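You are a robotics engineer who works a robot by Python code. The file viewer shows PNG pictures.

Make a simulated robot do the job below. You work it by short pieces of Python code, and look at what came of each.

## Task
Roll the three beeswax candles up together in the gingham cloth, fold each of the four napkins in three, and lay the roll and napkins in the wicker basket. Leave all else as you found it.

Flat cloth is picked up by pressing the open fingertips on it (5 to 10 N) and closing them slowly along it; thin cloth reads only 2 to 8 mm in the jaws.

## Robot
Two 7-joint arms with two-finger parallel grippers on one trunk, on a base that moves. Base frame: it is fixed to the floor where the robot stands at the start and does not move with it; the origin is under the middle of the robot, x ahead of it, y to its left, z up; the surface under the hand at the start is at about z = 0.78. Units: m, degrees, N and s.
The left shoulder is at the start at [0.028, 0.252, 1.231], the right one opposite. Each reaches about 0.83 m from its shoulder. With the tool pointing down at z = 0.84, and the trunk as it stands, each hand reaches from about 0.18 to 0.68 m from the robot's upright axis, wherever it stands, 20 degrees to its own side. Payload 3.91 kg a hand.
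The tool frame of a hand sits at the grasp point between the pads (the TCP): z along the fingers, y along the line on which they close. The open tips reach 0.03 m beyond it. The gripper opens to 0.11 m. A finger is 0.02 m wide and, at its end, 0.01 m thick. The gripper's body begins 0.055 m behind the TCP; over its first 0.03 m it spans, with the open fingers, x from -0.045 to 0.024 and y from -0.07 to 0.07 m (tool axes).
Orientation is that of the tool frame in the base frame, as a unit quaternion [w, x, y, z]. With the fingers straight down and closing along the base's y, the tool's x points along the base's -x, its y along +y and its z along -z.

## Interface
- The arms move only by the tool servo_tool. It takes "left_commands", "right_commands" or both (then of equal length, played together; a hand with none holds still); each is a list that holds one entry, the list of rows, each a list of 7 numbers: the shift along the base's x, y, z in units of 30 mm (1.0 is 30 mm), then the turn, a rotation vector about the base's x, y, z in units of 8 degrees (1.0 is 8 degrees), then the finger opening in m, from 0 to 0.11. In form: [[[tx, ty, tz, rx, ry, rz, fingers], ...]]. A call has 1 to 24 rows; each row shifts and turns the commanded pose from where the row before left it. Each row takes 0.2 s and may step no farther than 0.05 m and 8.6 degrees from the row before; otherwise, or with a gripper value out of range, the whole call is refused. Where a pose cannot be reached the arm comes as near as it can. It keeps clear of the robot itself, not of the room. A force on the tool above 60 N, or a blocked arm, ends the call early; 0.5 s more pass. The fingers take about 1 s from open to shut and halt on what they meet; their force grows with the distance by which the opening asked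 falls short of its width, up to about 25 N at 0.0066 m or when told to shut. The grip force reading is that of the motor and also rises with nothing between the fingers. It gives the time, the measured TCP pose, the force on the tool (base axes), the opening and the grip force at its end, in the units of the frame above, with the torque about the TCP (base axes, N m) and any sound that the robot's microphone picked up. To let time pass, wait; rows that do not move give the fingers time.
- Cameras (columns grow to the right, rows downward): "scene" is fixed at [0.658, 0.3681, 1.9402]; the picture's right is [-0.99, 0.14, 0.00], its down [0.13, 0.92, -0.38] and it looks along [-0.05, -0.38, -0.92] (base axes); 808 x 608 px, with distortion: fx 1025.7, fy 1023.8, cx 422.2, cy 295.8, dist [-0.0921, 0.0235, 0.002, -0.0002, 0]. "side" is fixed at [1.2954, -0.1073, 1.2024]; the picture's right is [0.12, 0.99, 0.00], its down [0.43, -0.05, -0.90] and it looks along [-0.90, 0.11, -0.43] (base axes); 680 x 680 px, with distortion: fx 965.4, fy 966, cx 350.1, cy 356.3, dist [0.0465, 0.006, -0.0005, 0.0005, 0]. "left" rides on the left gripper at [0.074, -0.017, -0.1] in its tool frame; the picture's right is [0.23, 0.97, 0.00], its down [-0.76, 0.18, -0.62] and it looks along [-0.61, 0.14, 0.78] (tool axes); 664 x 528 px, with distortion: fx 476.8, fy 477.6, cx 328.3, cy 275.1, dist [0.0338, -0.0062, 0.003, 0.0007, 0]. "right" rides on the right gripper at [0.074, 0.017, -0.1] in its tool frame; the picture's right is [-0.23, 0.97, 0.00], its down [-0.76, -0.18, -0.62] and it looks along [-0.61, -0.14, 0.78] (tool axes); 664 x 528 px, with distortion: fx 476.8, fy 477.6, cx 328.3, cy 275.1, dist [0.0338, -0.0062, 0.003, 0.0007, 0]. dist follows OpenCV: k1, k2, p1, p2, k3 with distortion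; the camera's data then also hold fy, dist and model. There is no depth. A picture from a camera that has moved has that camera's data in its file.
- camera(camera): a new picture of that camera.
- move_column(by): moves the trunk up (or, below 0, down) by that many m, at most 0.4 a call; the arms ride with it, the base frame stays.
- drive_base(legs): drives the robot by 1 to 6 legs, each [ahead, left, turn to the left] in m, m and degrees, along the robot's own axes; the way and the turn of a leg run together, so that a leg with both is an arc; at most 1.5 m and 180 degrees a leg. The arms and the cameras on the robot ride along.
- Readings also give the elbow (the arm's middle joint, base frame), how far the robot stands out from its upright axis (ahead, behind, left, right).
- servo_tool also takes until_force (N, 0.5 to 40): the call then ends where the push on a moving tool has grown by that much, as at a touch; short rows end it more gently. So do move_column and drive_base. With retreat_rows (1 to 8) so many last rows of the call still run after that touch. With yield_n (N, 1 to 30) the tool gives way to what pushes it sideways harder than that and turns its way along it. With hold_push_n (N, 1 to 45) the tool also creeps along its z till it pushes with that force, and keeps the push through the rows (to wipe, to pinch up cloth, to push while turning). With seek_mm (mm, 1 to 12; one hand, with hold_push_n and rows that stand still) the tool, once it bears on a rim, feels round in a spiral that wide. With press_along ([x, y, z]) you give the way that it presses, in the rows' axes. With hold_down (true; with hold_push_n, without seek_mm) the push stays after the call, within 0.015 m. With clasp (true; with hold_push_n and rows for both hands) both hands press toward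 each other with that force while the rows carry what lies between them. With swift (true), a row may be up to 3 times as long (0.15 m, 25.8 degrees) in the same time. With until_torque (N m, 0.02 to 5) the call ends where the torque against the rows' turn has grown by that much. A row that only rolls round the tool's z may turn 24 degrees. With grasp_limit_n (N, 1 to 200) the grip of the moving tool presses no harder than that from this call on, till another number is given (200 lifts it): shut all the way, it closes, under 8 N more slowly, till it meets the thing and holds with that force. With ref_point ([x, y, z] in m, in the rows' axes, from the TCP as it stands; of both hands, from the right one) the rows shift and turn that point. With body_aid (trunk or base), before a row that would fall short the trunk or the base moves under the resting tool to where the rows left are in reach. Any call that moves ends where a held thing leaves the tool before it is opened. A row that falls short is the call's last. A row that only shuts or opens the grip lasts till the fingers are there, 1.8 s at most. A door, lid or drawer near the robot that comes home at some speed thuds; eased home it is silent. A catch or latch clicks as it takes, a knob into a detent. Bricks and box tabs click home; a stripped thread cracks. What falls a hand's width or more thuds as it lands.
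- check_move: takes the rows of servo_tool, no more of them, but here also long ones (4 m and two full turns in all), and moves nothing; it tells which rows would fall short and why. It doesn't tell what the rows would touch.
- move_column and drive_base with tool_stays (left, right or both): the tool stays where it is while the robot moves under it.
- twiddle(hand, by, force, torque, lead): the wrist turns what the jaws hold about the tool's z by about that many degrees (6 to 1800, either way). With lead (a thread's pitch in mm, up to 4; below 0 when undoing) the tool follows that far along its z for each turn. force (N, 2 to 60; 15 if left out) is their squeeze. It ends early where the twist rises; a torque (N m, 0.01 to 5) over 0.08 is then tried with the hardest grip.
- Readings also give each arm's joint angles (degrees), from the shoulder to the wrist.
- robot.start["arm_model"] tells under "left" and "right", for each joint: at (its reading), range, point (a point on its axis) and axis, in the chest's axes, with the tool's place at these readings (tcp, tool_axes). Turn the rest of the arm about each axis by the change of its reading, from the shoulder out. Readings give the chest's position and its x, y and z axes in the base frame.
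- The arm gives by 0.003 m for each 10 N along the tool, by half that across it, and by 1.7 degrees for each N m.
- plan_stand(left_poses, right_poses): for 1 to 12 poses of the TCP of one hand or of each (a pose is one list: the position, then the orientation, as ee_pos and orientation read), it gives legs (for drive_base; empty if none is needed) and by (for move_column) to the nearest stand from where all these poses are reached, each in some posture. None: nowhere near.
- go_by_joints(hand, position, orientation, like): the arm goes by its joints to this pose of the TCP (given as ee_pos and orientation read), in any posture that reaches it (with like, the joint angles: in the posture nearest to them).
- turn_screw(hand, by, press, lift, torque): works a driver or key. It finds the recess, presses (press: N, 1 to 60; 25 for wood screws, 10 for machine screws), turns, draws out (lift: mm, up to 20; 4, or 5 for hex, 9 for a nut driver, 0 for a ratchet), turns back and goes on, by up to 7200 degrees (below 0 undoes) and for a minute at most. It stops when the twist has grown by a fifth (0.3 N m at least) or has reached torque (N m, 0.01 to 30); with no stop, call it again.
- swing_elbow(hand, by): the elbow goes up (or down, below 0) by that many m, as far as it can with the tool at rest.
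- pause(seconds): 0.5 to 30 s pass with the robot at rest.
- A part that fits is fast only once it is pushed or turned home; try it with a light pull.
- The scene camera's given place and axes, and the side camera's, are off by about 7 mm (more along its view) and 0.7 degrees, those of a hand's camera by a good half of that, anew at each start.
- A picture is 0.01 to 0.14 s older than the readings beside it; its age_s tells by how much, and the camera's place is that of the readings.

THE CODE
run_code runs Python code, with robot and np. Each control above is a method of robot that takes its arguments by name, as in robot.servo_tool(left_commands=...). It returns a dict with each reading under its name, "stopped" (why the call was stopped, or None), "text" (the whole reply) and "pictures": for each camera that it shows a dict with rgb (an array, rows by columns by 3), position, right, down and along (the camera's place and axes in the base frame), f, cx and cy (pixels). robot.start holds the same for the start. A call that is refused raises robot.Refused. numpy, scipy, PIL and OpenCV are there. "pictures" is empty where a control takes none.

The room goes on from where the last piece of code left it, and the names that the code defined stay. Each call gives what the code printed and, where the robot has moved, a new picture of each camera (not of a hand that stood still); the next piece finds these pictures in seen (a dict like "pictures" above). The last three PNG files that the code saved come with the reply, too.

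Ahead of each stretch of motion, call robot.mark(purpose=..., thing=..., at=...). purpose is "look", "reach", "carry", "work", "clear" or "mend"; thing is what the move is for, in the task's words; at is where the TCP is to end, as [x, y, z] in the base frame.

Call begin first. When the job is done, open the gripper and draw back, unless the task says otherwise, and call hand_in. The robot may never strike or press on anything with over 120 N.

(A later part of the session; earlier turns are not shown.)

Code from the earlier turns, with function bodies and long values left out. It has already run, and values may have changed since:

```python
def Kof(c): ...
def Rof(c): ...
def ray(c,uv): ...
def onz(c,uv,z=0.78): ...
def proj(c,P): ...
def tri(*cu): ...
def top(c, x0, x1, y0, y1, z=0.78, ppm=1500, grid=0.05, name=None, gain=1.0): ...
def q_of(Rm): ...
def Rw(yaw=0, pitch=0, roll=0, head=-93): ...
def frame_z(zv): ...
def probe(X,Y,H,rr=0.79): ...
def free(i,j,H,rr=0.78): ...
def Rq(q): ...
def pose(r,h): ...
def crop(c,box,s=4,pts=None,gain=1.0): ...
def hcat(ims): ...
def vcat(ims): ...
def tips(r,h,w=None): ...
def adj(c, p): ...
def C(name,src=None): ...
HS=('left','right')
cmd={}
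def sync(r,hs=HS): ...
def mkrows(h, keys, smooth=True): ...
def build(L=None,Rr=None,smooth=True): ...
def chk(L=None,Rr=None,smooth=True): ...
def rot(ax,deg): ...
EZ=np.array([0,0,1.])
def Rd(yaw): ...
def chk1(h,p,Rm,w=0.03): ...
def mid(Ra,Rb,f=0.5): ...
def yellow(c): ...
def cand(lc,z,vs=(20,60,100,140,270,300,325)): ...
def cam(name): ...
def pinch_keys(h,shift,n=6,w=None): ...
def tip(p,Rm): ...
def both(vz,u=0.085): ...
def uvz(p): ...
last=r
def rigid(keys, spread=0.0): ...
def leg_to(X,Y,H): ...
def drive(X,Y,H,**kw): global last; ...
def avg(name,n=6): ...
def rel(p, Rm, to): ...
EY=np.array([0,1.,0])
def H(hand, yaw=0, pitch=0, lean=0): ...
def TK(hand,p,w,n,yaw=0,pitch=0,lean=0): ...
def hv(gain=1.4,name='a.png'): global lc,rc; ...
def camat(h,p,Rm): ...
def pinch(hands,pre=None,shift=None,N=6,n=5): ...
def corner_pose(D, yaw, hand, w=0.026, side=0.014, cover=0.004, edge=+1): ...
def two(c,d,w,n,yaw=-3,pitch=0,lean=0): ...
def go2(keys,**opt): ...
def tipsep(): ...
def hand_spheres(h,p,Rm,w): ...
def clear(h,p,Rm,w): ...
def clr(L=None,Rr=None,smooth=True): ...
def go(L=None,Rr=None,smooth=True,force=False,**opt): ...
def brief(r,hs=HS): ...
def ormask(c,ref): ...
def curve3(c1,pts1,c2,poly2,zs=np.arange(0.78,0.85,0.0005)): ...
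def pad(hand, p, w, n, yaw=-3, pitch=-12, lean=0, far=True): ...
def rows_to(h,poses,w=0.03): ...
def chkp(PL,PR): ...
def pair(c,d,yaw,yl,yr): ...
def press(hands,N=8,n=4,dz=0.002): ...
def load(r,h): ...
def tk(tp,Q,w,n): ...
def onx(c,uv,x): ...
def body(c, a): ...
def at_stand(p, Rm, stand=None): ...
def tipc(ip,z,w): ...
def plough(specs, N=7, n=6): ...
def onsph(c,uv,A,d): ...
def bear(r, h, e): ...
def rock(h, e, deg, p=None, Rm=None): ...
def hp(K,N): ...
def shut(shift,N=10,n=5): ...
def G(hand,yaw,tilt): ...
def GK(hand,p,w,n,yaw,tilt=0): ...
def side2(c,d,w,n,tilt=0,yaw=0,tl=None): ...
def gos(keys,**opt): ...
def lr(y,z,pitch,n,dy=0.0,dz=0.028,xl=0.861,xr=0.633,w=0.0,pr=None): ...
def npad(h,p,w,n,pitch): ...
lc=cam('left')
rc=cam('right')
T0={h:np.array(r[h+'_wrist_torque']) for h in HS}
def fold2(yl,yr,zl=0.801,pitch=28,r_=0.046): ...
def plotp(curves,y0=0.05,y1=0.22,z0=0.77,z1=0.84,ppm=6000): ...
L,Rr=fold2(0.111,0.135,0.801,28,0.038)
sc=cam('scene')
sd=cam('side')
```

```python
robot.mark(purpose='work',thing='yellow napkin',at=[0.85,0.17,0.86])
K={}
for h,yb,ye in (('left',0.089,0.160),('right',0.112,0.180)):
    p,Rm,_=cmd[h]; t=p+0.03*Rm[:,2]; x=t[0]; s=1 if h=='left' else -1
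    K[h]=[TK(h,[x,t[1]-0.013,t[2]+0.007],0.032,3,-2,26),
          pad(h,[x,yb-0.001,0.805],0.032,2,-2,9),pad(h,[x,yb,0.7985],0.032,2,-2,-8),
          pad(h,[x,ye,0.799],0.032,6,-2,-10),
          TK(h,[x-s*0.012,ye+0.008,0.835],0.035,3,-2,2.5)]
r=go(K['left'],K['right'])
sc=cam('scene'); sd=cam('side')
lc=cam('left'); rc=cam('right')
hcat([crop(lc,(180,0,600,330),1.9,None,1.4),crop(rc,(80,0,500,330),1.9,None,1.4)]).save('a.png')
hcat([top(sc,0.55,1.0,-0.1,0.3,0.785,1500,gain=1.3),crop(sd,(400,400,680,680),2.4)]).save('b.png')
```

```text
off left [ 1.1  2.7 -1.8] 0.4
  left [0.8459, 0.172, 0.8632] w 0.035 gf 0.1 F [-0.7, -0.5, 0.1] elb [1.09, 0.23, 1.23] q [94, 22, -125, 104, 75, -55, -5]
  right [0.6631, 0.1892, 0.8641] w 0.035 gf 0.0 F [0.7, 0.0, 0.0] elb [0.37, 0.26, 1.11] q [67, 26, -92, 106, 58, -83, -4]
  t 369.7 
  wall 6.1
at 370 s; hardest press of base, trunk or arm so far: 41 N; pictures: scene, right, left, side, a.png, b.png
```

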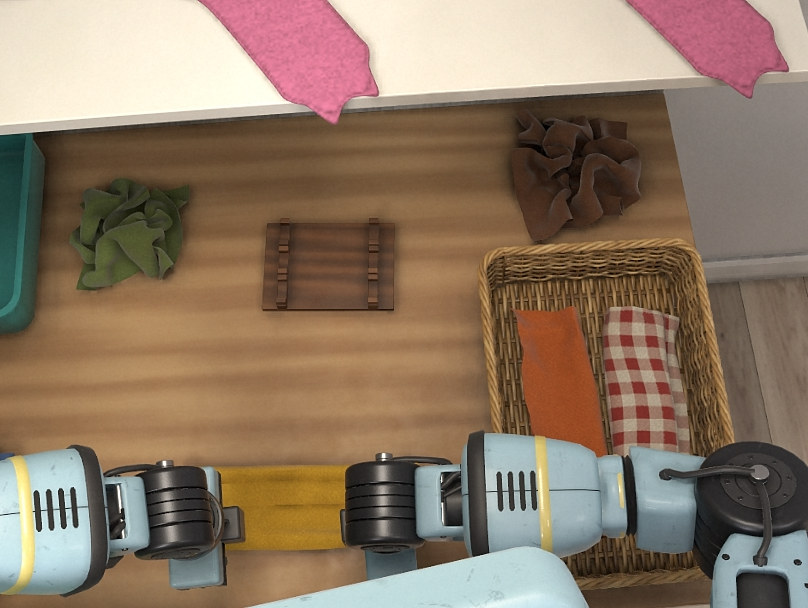

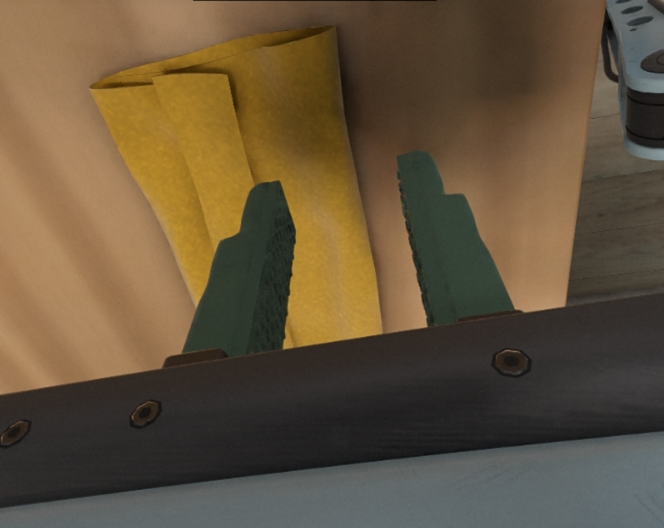

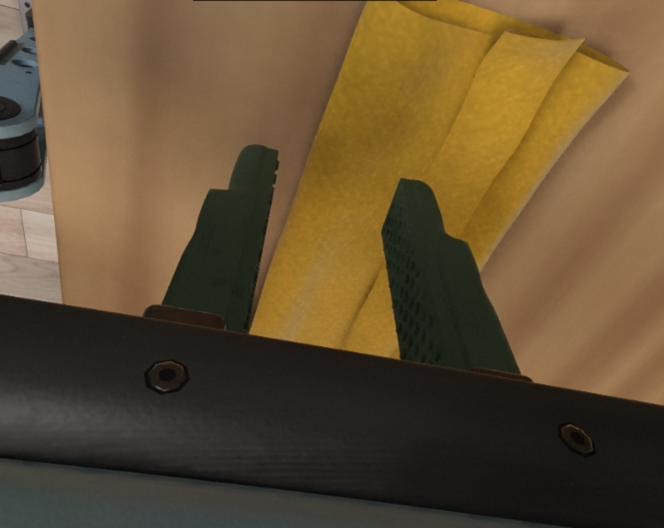

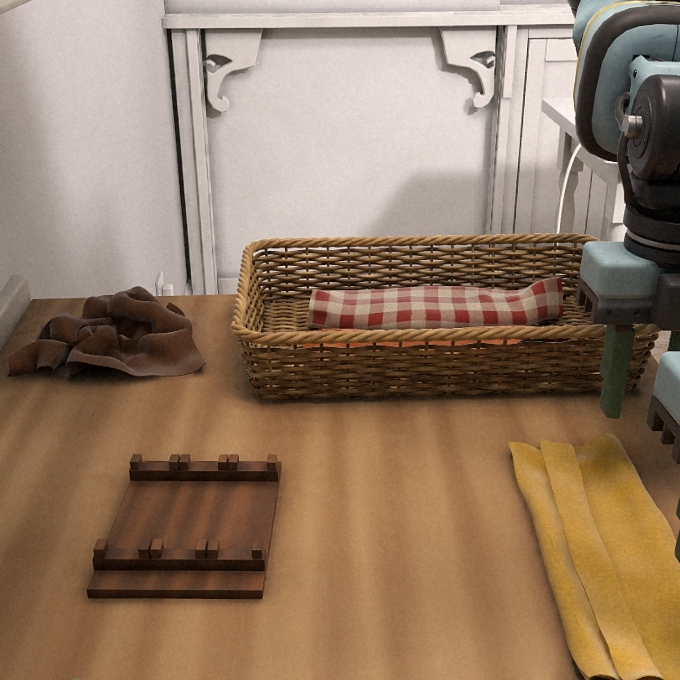

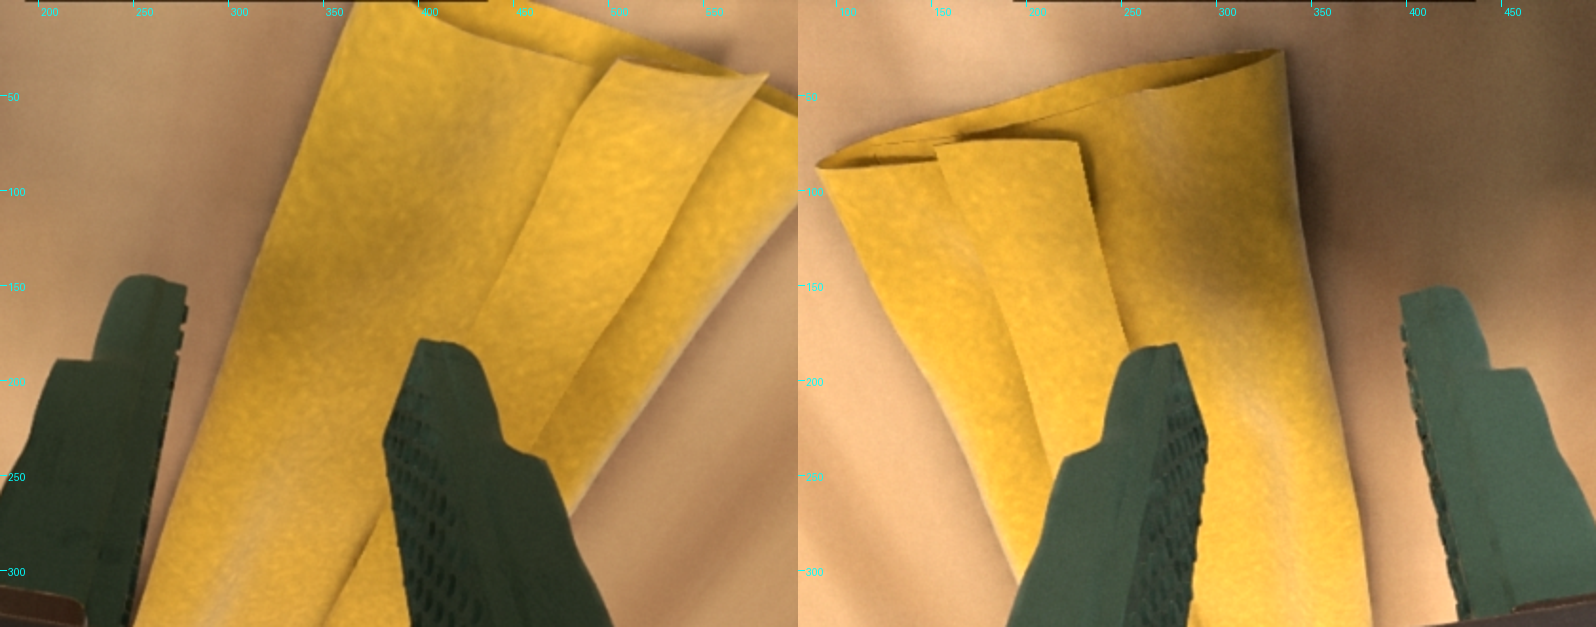

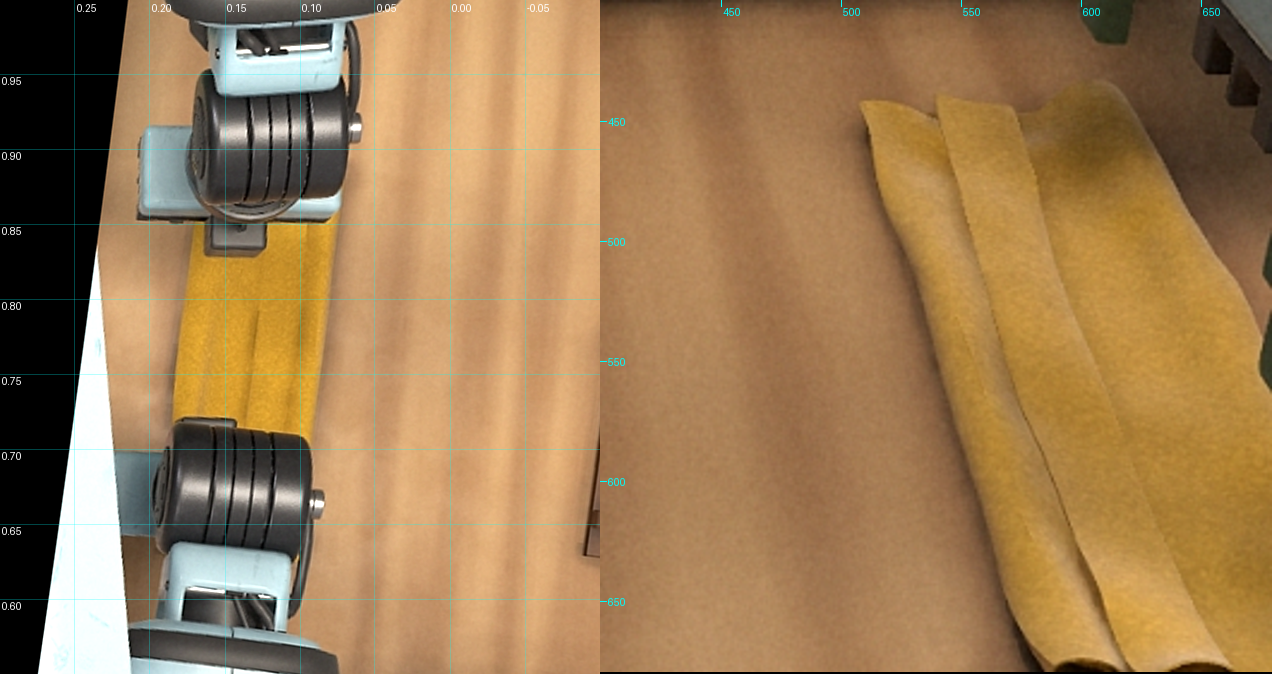

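```python
sd=avg('side'); rc=avg('right'); lc=avg('left'); sc=avg('scene')
for n,a,b in (('hem',(540,439),(152,76)),('loop',(572,443),(227,74)),('far',(508,442),(91,87))):
    print(n,tri((sd,a),(rc,b)))
hcat([crop(sd,(490,420,680,680),4,None,1.3),crop(rc,(80,10,350,260),3.2,None,1.4)]).save('a.png')
hcat([crop(lc,(380,0,640,260),3.6,None,1.4),crop(sc,(210,450,360,560),5,None,1.3)]).save('b.png')
```

```text
hem (array([0.62333401, 0.12992286, 0.79512421]), [0.0016, 0.0016])
loop (array([0.6295202 , 0.155172  , 0.79302699]), [0.0016, 0.0016])
far (array([0.62160094, 0.1043756 , 0.79253519]), [0.0006, 0.0006])
at 370 s; hardest press of base, trunk or arm so far: 41 N; pictures: a.png, b.png
```

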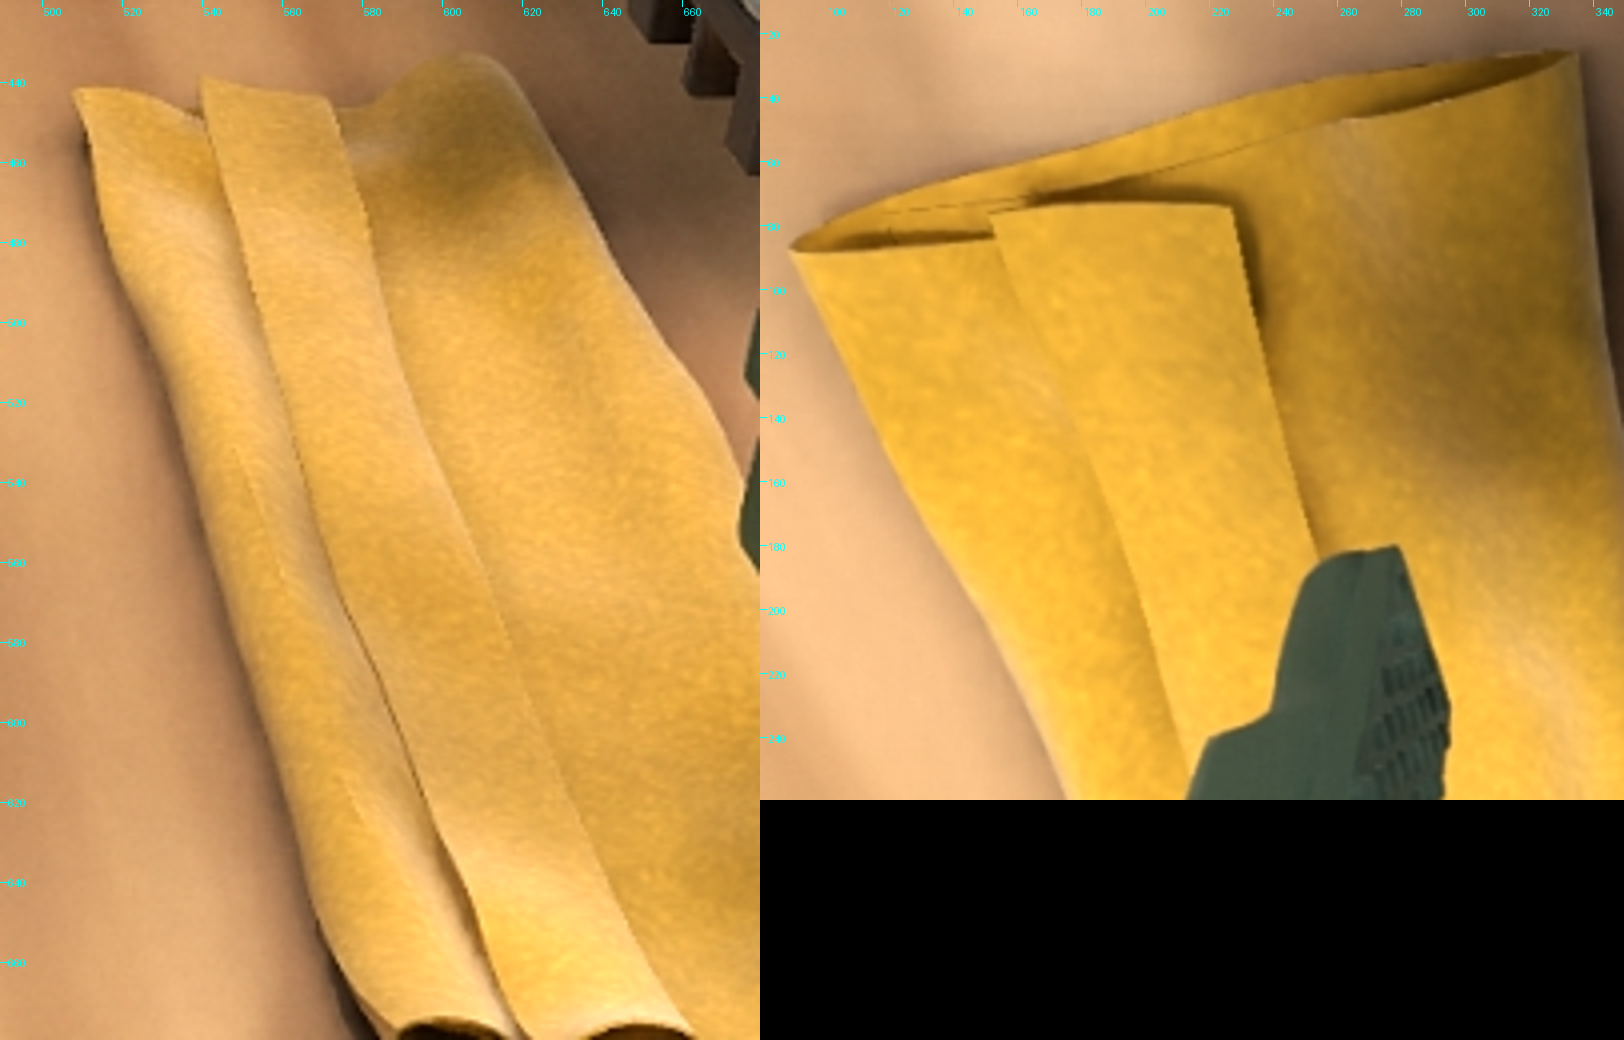

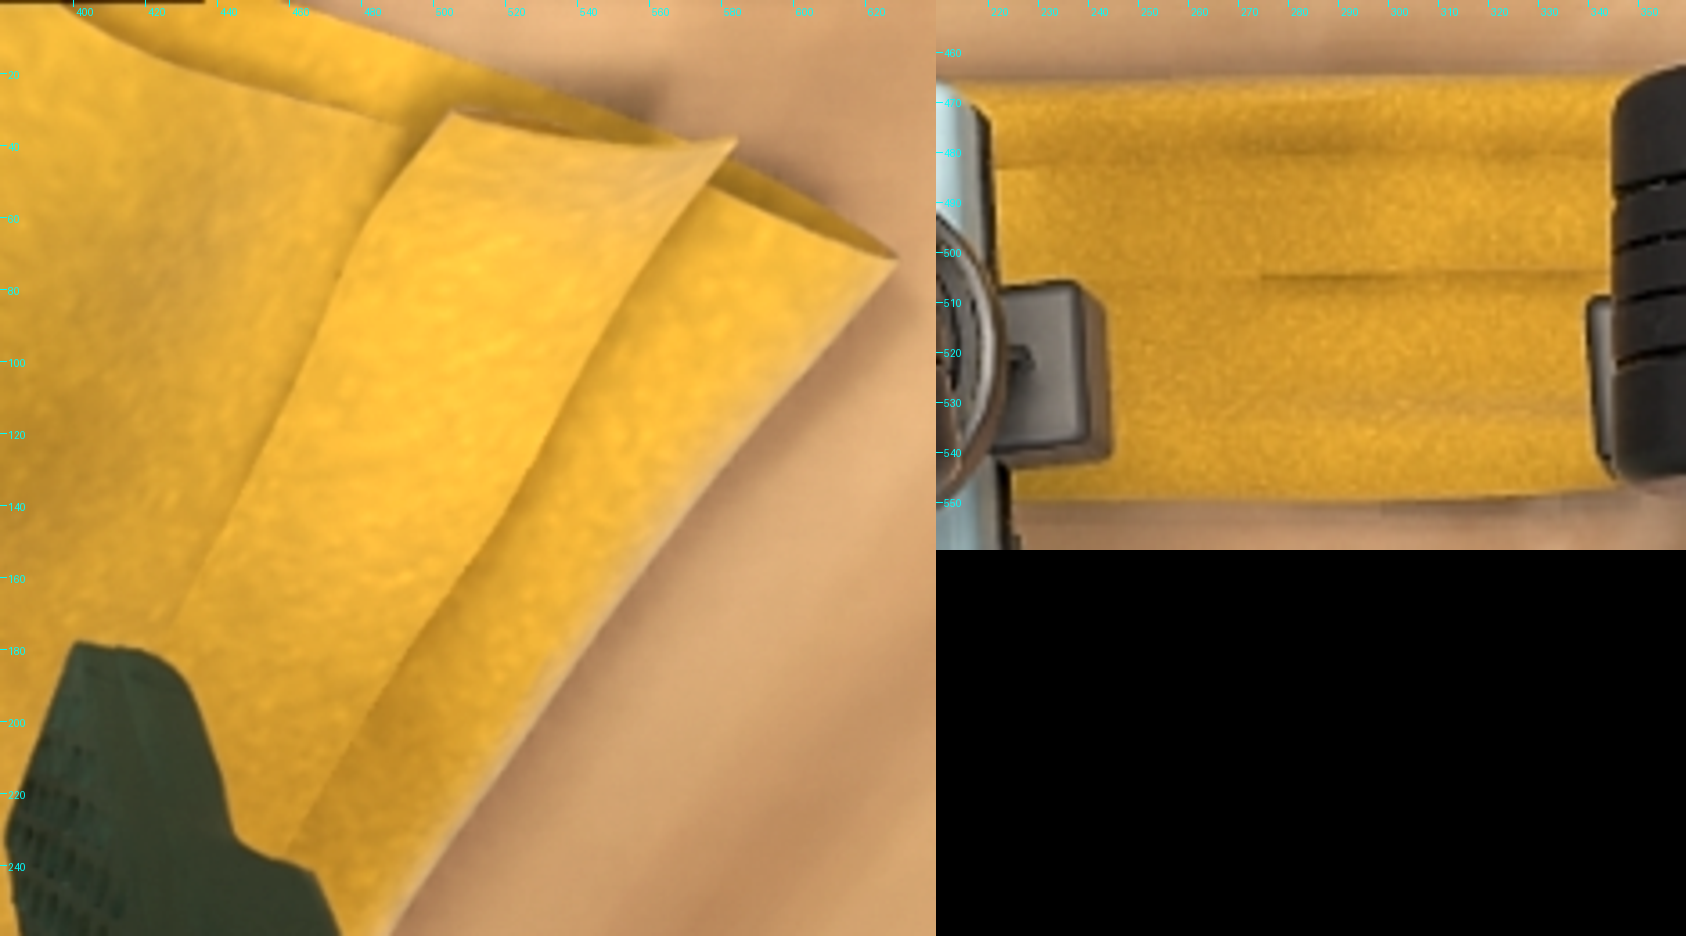

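```python
print(onz(lc,[(584,38),(545,93),(520,140),(495,177),(465,225)],0.795).round(4)); print(onz(rc,[(152,76),(165,107),(182,143),(197,185)],0.794).round(4))
K={}
for h,x,ye in (('left',0.835,0.106),('right',0.641,0.128)):
    s=1 if h=='left' else -1
    K[h]=[pad(h,[x,ye-0.004,0.815],0.04,3,-3,-10),pad(h,[x,ye-0.011,0.797],0.04,1,-3,-14),pad(h,[x,ye-0.010,0.7900],0.04,2,-3,-15),
          pad(h,[x,ye+0.012,0.7905],0.04,3,-3,-15),pad(h,[x,ye+0.040,0.7925],0.04,3,-3,-15),pad(h,[x,ye+0.058,0.797],0.04,2,-3,-13),
          TK(h,[0.84 if h=='left' else 0.668,ye+0.068,0.832],0.035,3,-2,2.5)]
chk(K['left'],K['right']); print(clr(K['left'],K['right']))
```

```text
[[0.8942 0.0979 0.795 ]
 [0.8761 0.1017 0.795 ]
 [0.8589 0.1024 0.795 ]
 [0.8433 0.1051 0.795 ]
 [0.8204 0.1081 0.795 ]]
[[0.6229 0.1279 0.794 ]
 [0.6339 0.1272 0.794 ]
 [0.6481 0.1272 0.794 ]
 [0.6661 0.1251 0.794 ]]
check: every row is in reach
{'left': [0.243, 0.188, 0.082], 'right': [0.048, 0.195, 0.082]}
at 370 s; hardest press of base, trunk or arm so far: 41 N; pictures: scene, side
```

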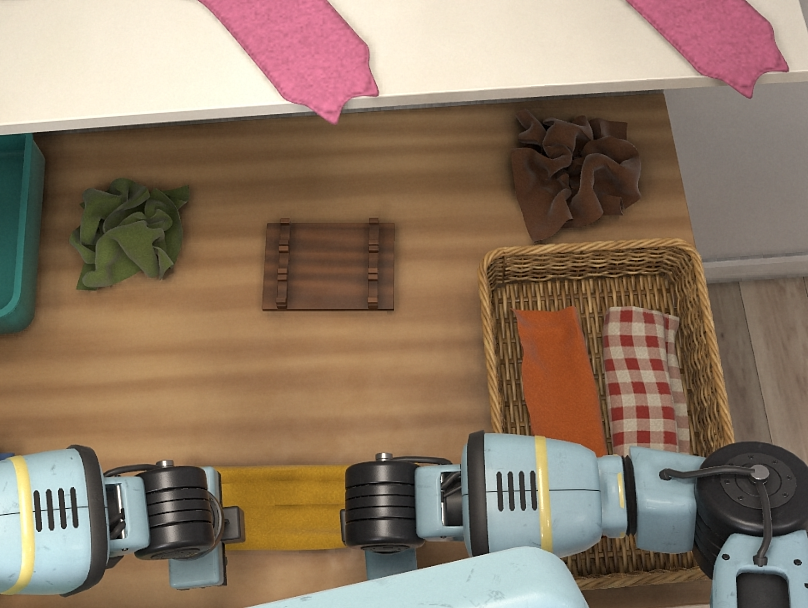

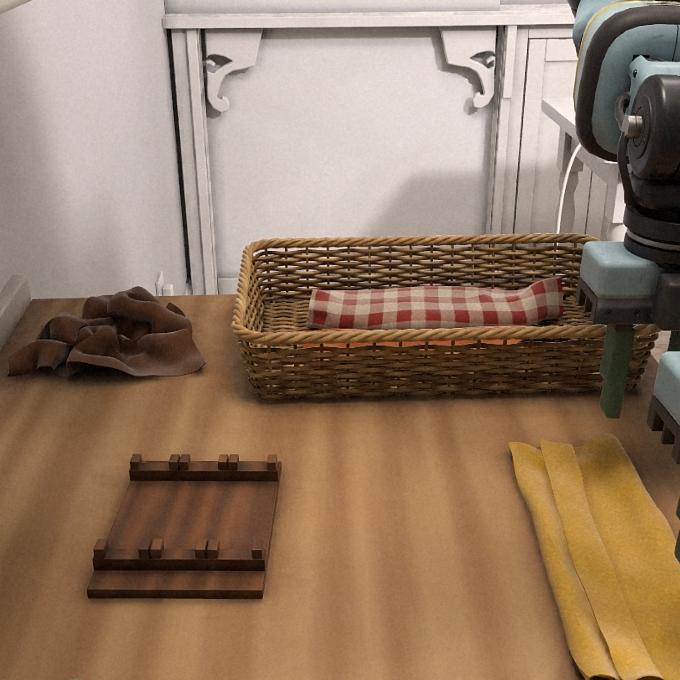

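```python
sync(last); cmd['left'][2]=cmd['right'][2]=0.035
robot.mark(purpose='work',thing='yellow napkin',at=[0.835,0.135,0.825])
r=go(K['left'][:4],K['right'][:4])
sd=cam('side'); hv(1.4,'a.png'); crop(sd,(480,400,680,680),3.5,None,1.3).save('b.png')
```

```text
left [0.8353, 0.1282, 0.8247] w 0.0398 gf 0.0 F [-1.4, -0.5, 0.6] elb [1.04, 0.22, 1.18] q [85, 14, -119, 74, 101, -65, -37]
  right [0.6411, 0.1523, 0.8251] w 0.041 gf 0.0 F [0.5, -0.2, -0.5] elb [0.38, 0.26, 1.1] q [66, 23, -89, 83, 77, -82, -26]
  t 372.0 
  wall 3.4
at 372 s; hardest press of base, trunk or arm so far: 41 N; pictures: scene, right, left, side, a.png, b.png
```

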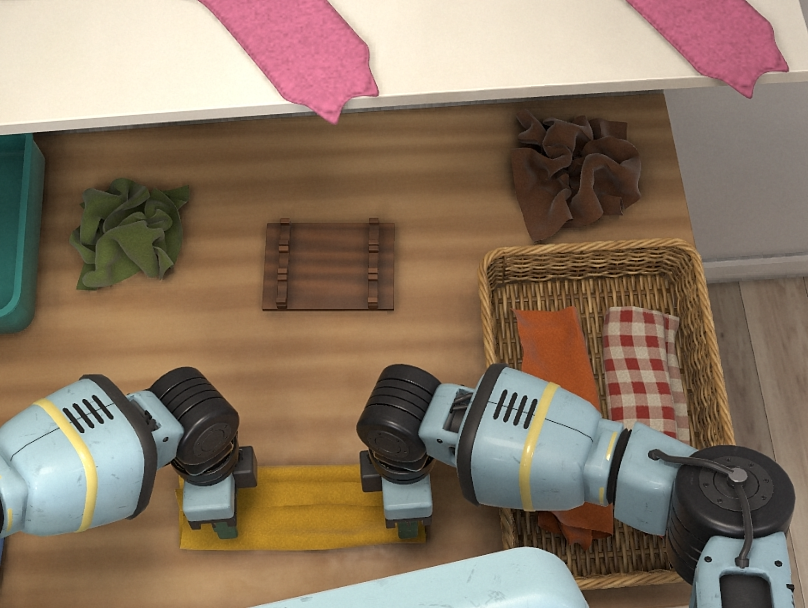

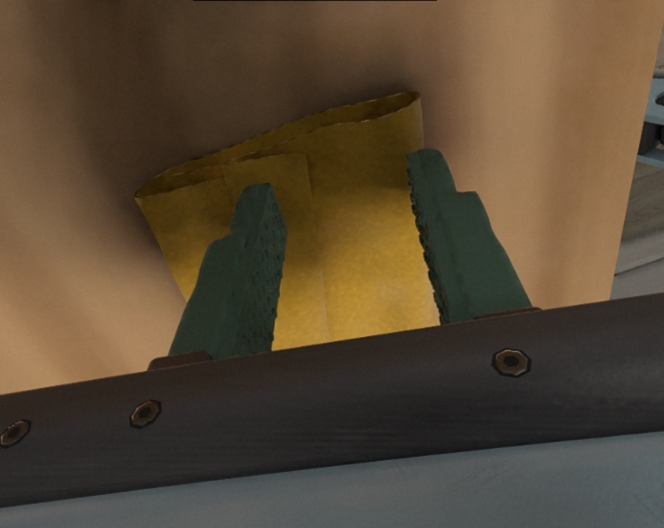

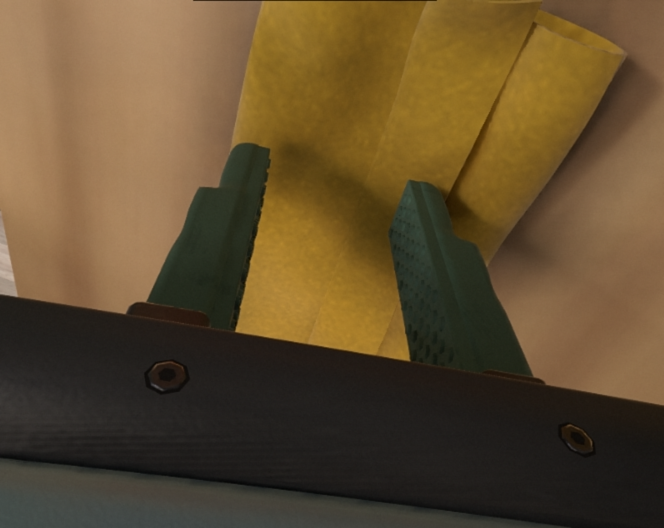

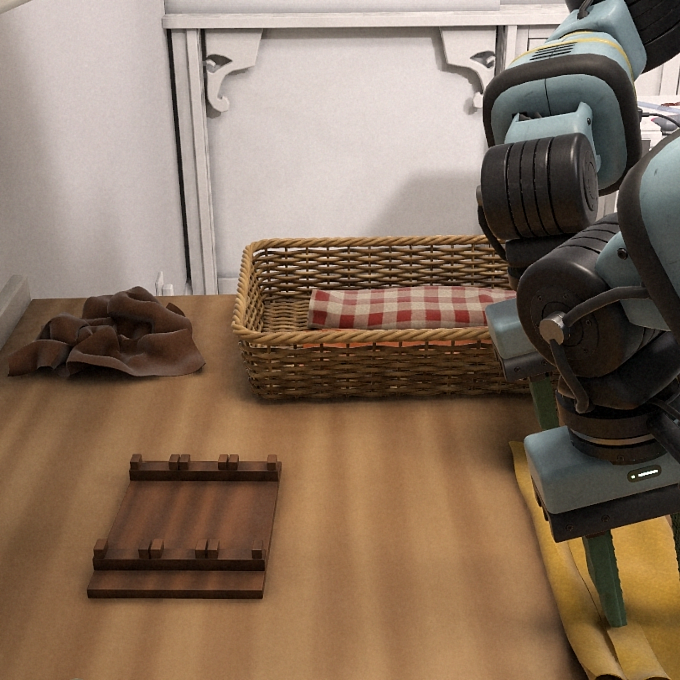

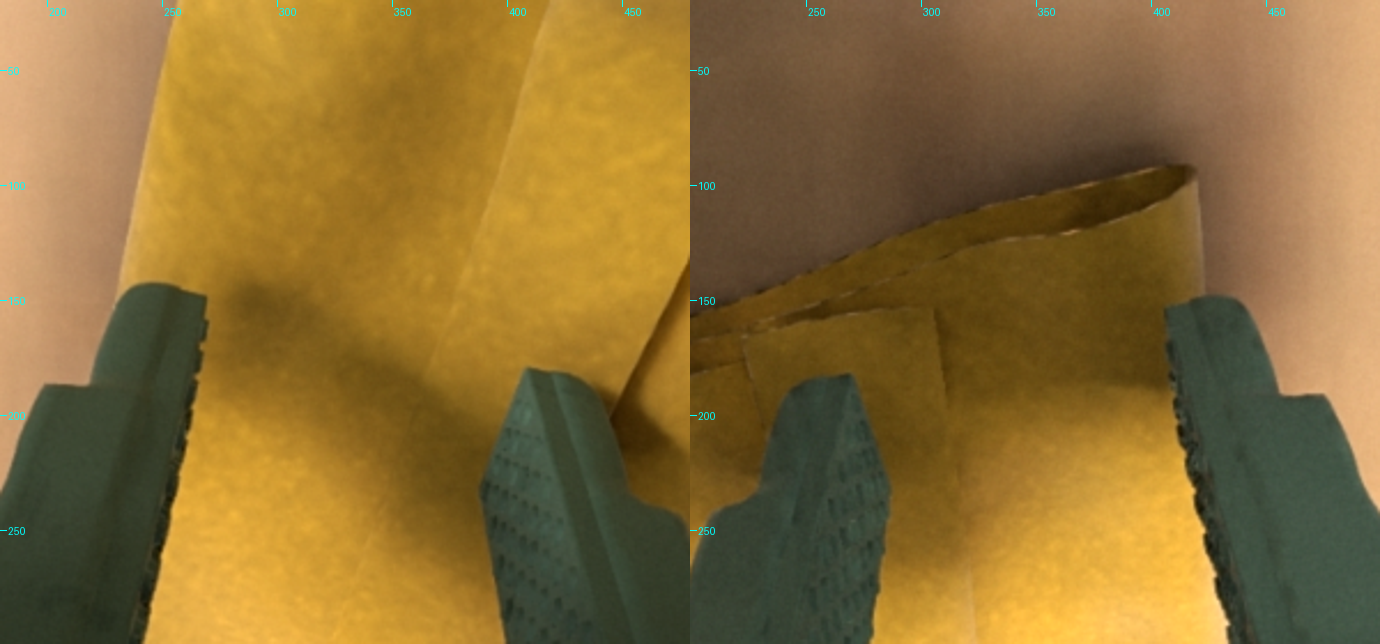

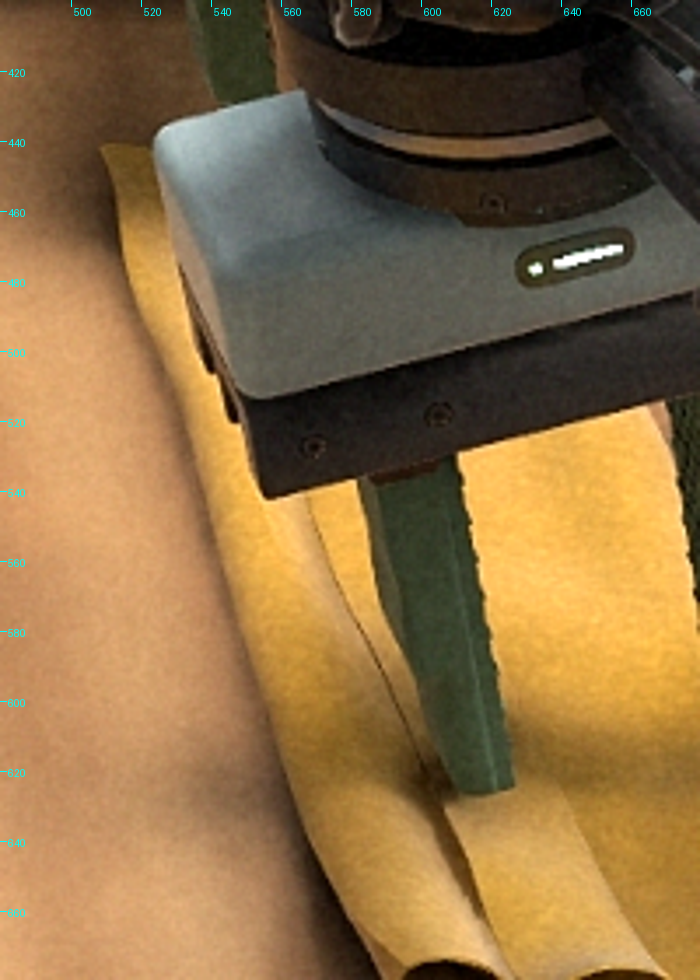

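```python
K={h:[(cmd[h][0]-0.0025*EZ,None,None,1),(None,None,None,2),(cmd[h][0]-0.0025*EZ+0.016*EY,None,None,4)] for h in HS}
r=hp(K,1.5)
sd=cam('side'); hv(1.4,'a.png'); crop(sd,(480,400,680,680),3.5,None,1.3).save('b.png')
```

```text
left [0.8357, 0.1449, 0.8203] w 0.0398 gf 0.1 F [-1.1, -0.6, 0.4] elb [1.05, 0.23, 1.18] q [85, 15, -120, 78, 99, -64, -34]
  right [0.6413, 0.1673, 0.8183] w 0.041 gf 0.0 F [0.7, -1.0, 2.3] elb [0.38, 0.26, 1.09] q [64, 24, -90, 86, 75, -81, -24]
  t 373.9 
  wall 4.7
at 374 s; hardest press of base, trunk or arm so far: 41 N; pictures: scene, right, left, side, a.png, b.png
```

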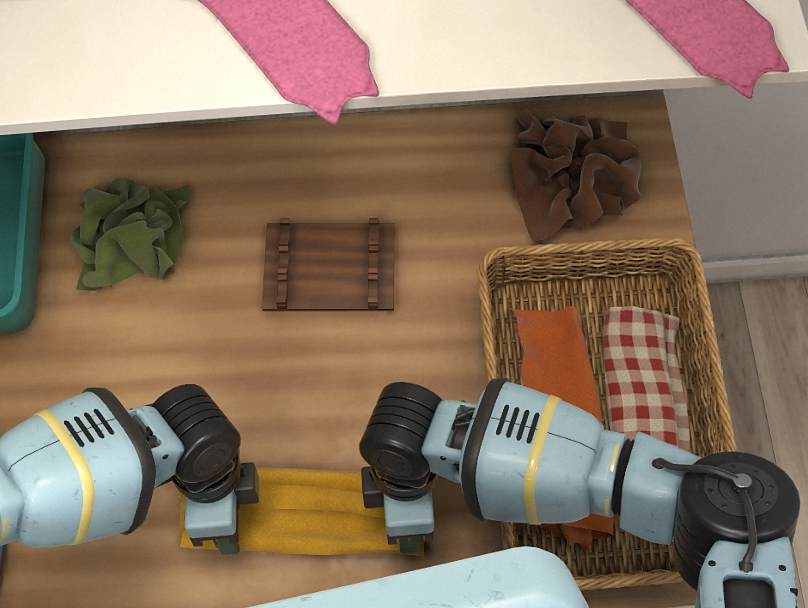

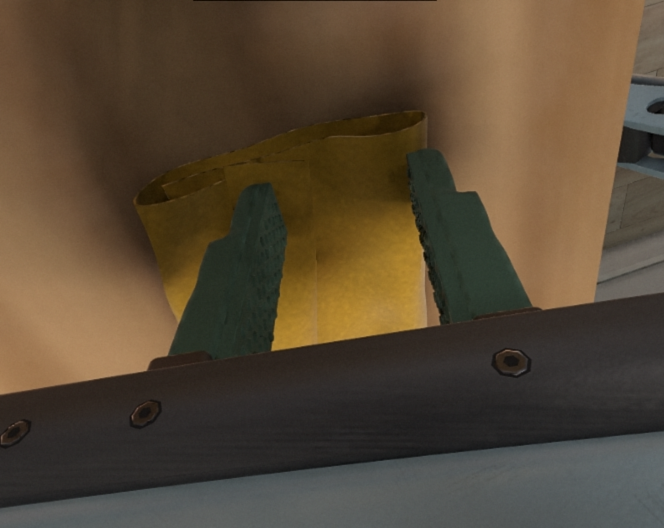

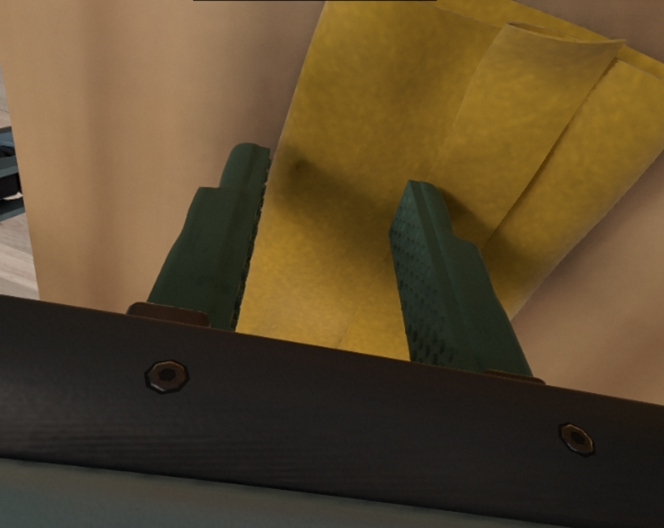

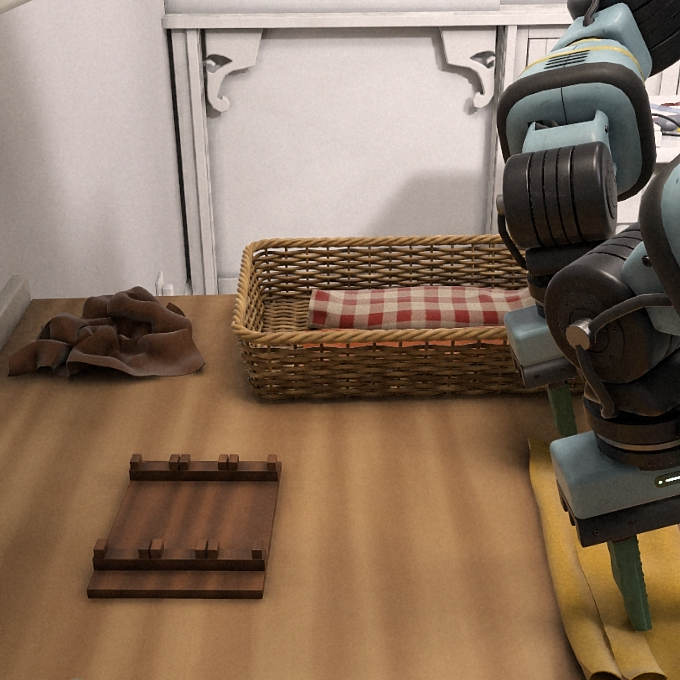

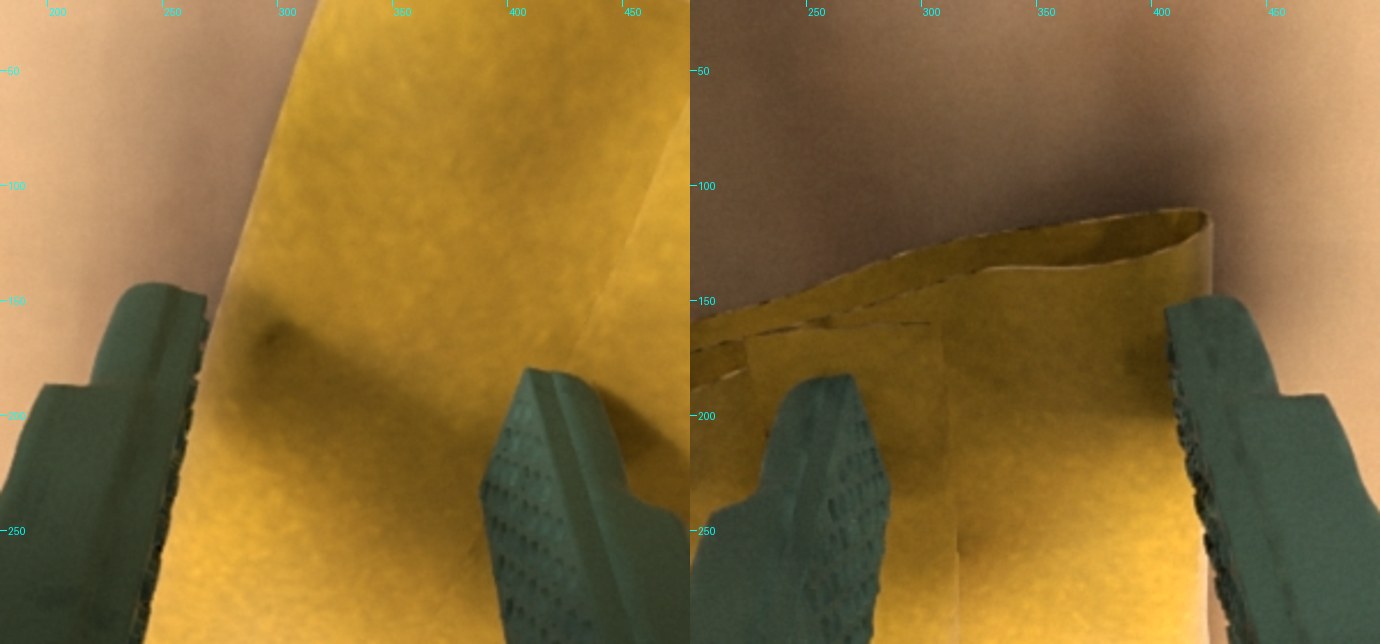

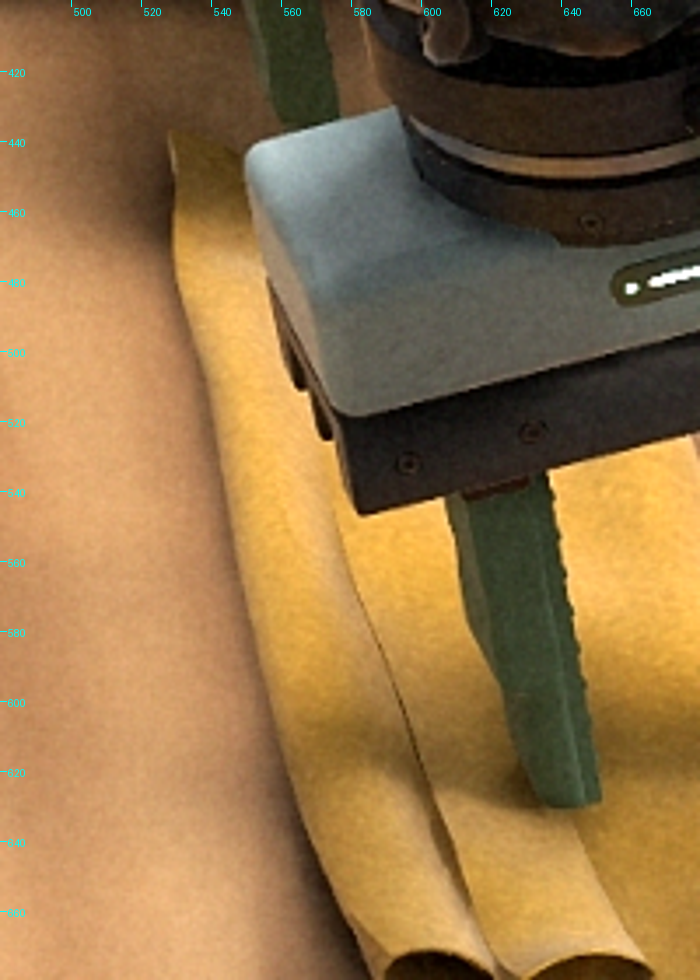

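```python
sync(last); cmd['left'][2]=cmd['right'][2]=0.04
robot.mark(purpose='work',thing='yellow napkin',at=[0.845,0.10,0.835])
L=[(cmd['left'][0]+[0.002,-0.002,0.014],None,0.038,1),TK('left',[0.845,0.100,0.808],0.0,5,-5,0)]
Rr=[(cmd['right'][0]+[0.003,-0.002,0.014],None,0.038,1),TK('right',[0.668,0.129,0.808],0.0,5,-8,0)]
r=go(L,Rr)
sd=cam('side'); sc=cam('scene'); hv(1.4,'a.png'); hcat([top(sc,0.55,1.0,-0.0,0.25,0.785,1500,gain=1.3),crop(sd,(480,400,680,680),2.4,None,1.3)]).save('b.png')
```

```text
left [0.8449, 0.0999, 0.8386] w 0.0 gf 19.9 F [-0.8, -0.3, 0.3] elb [1.07, 0.22, 1.21] q [90, 17, -122, 84, 86, -55, -27]
  right [0.669, 0.1284, 0.8387] w 0.0 gf 19.6 F [0.6, 0.2, -0.1] elb [0.4, 0.25, 1.1] q [67, 21, -90, 88, 62, -79, -10]
  t 375.5 
  wall 2.5
at 375 s; hardest press of base, trunk or arm so far: 41 N; pictures: scene, right, left, side, a.png, b.png
```

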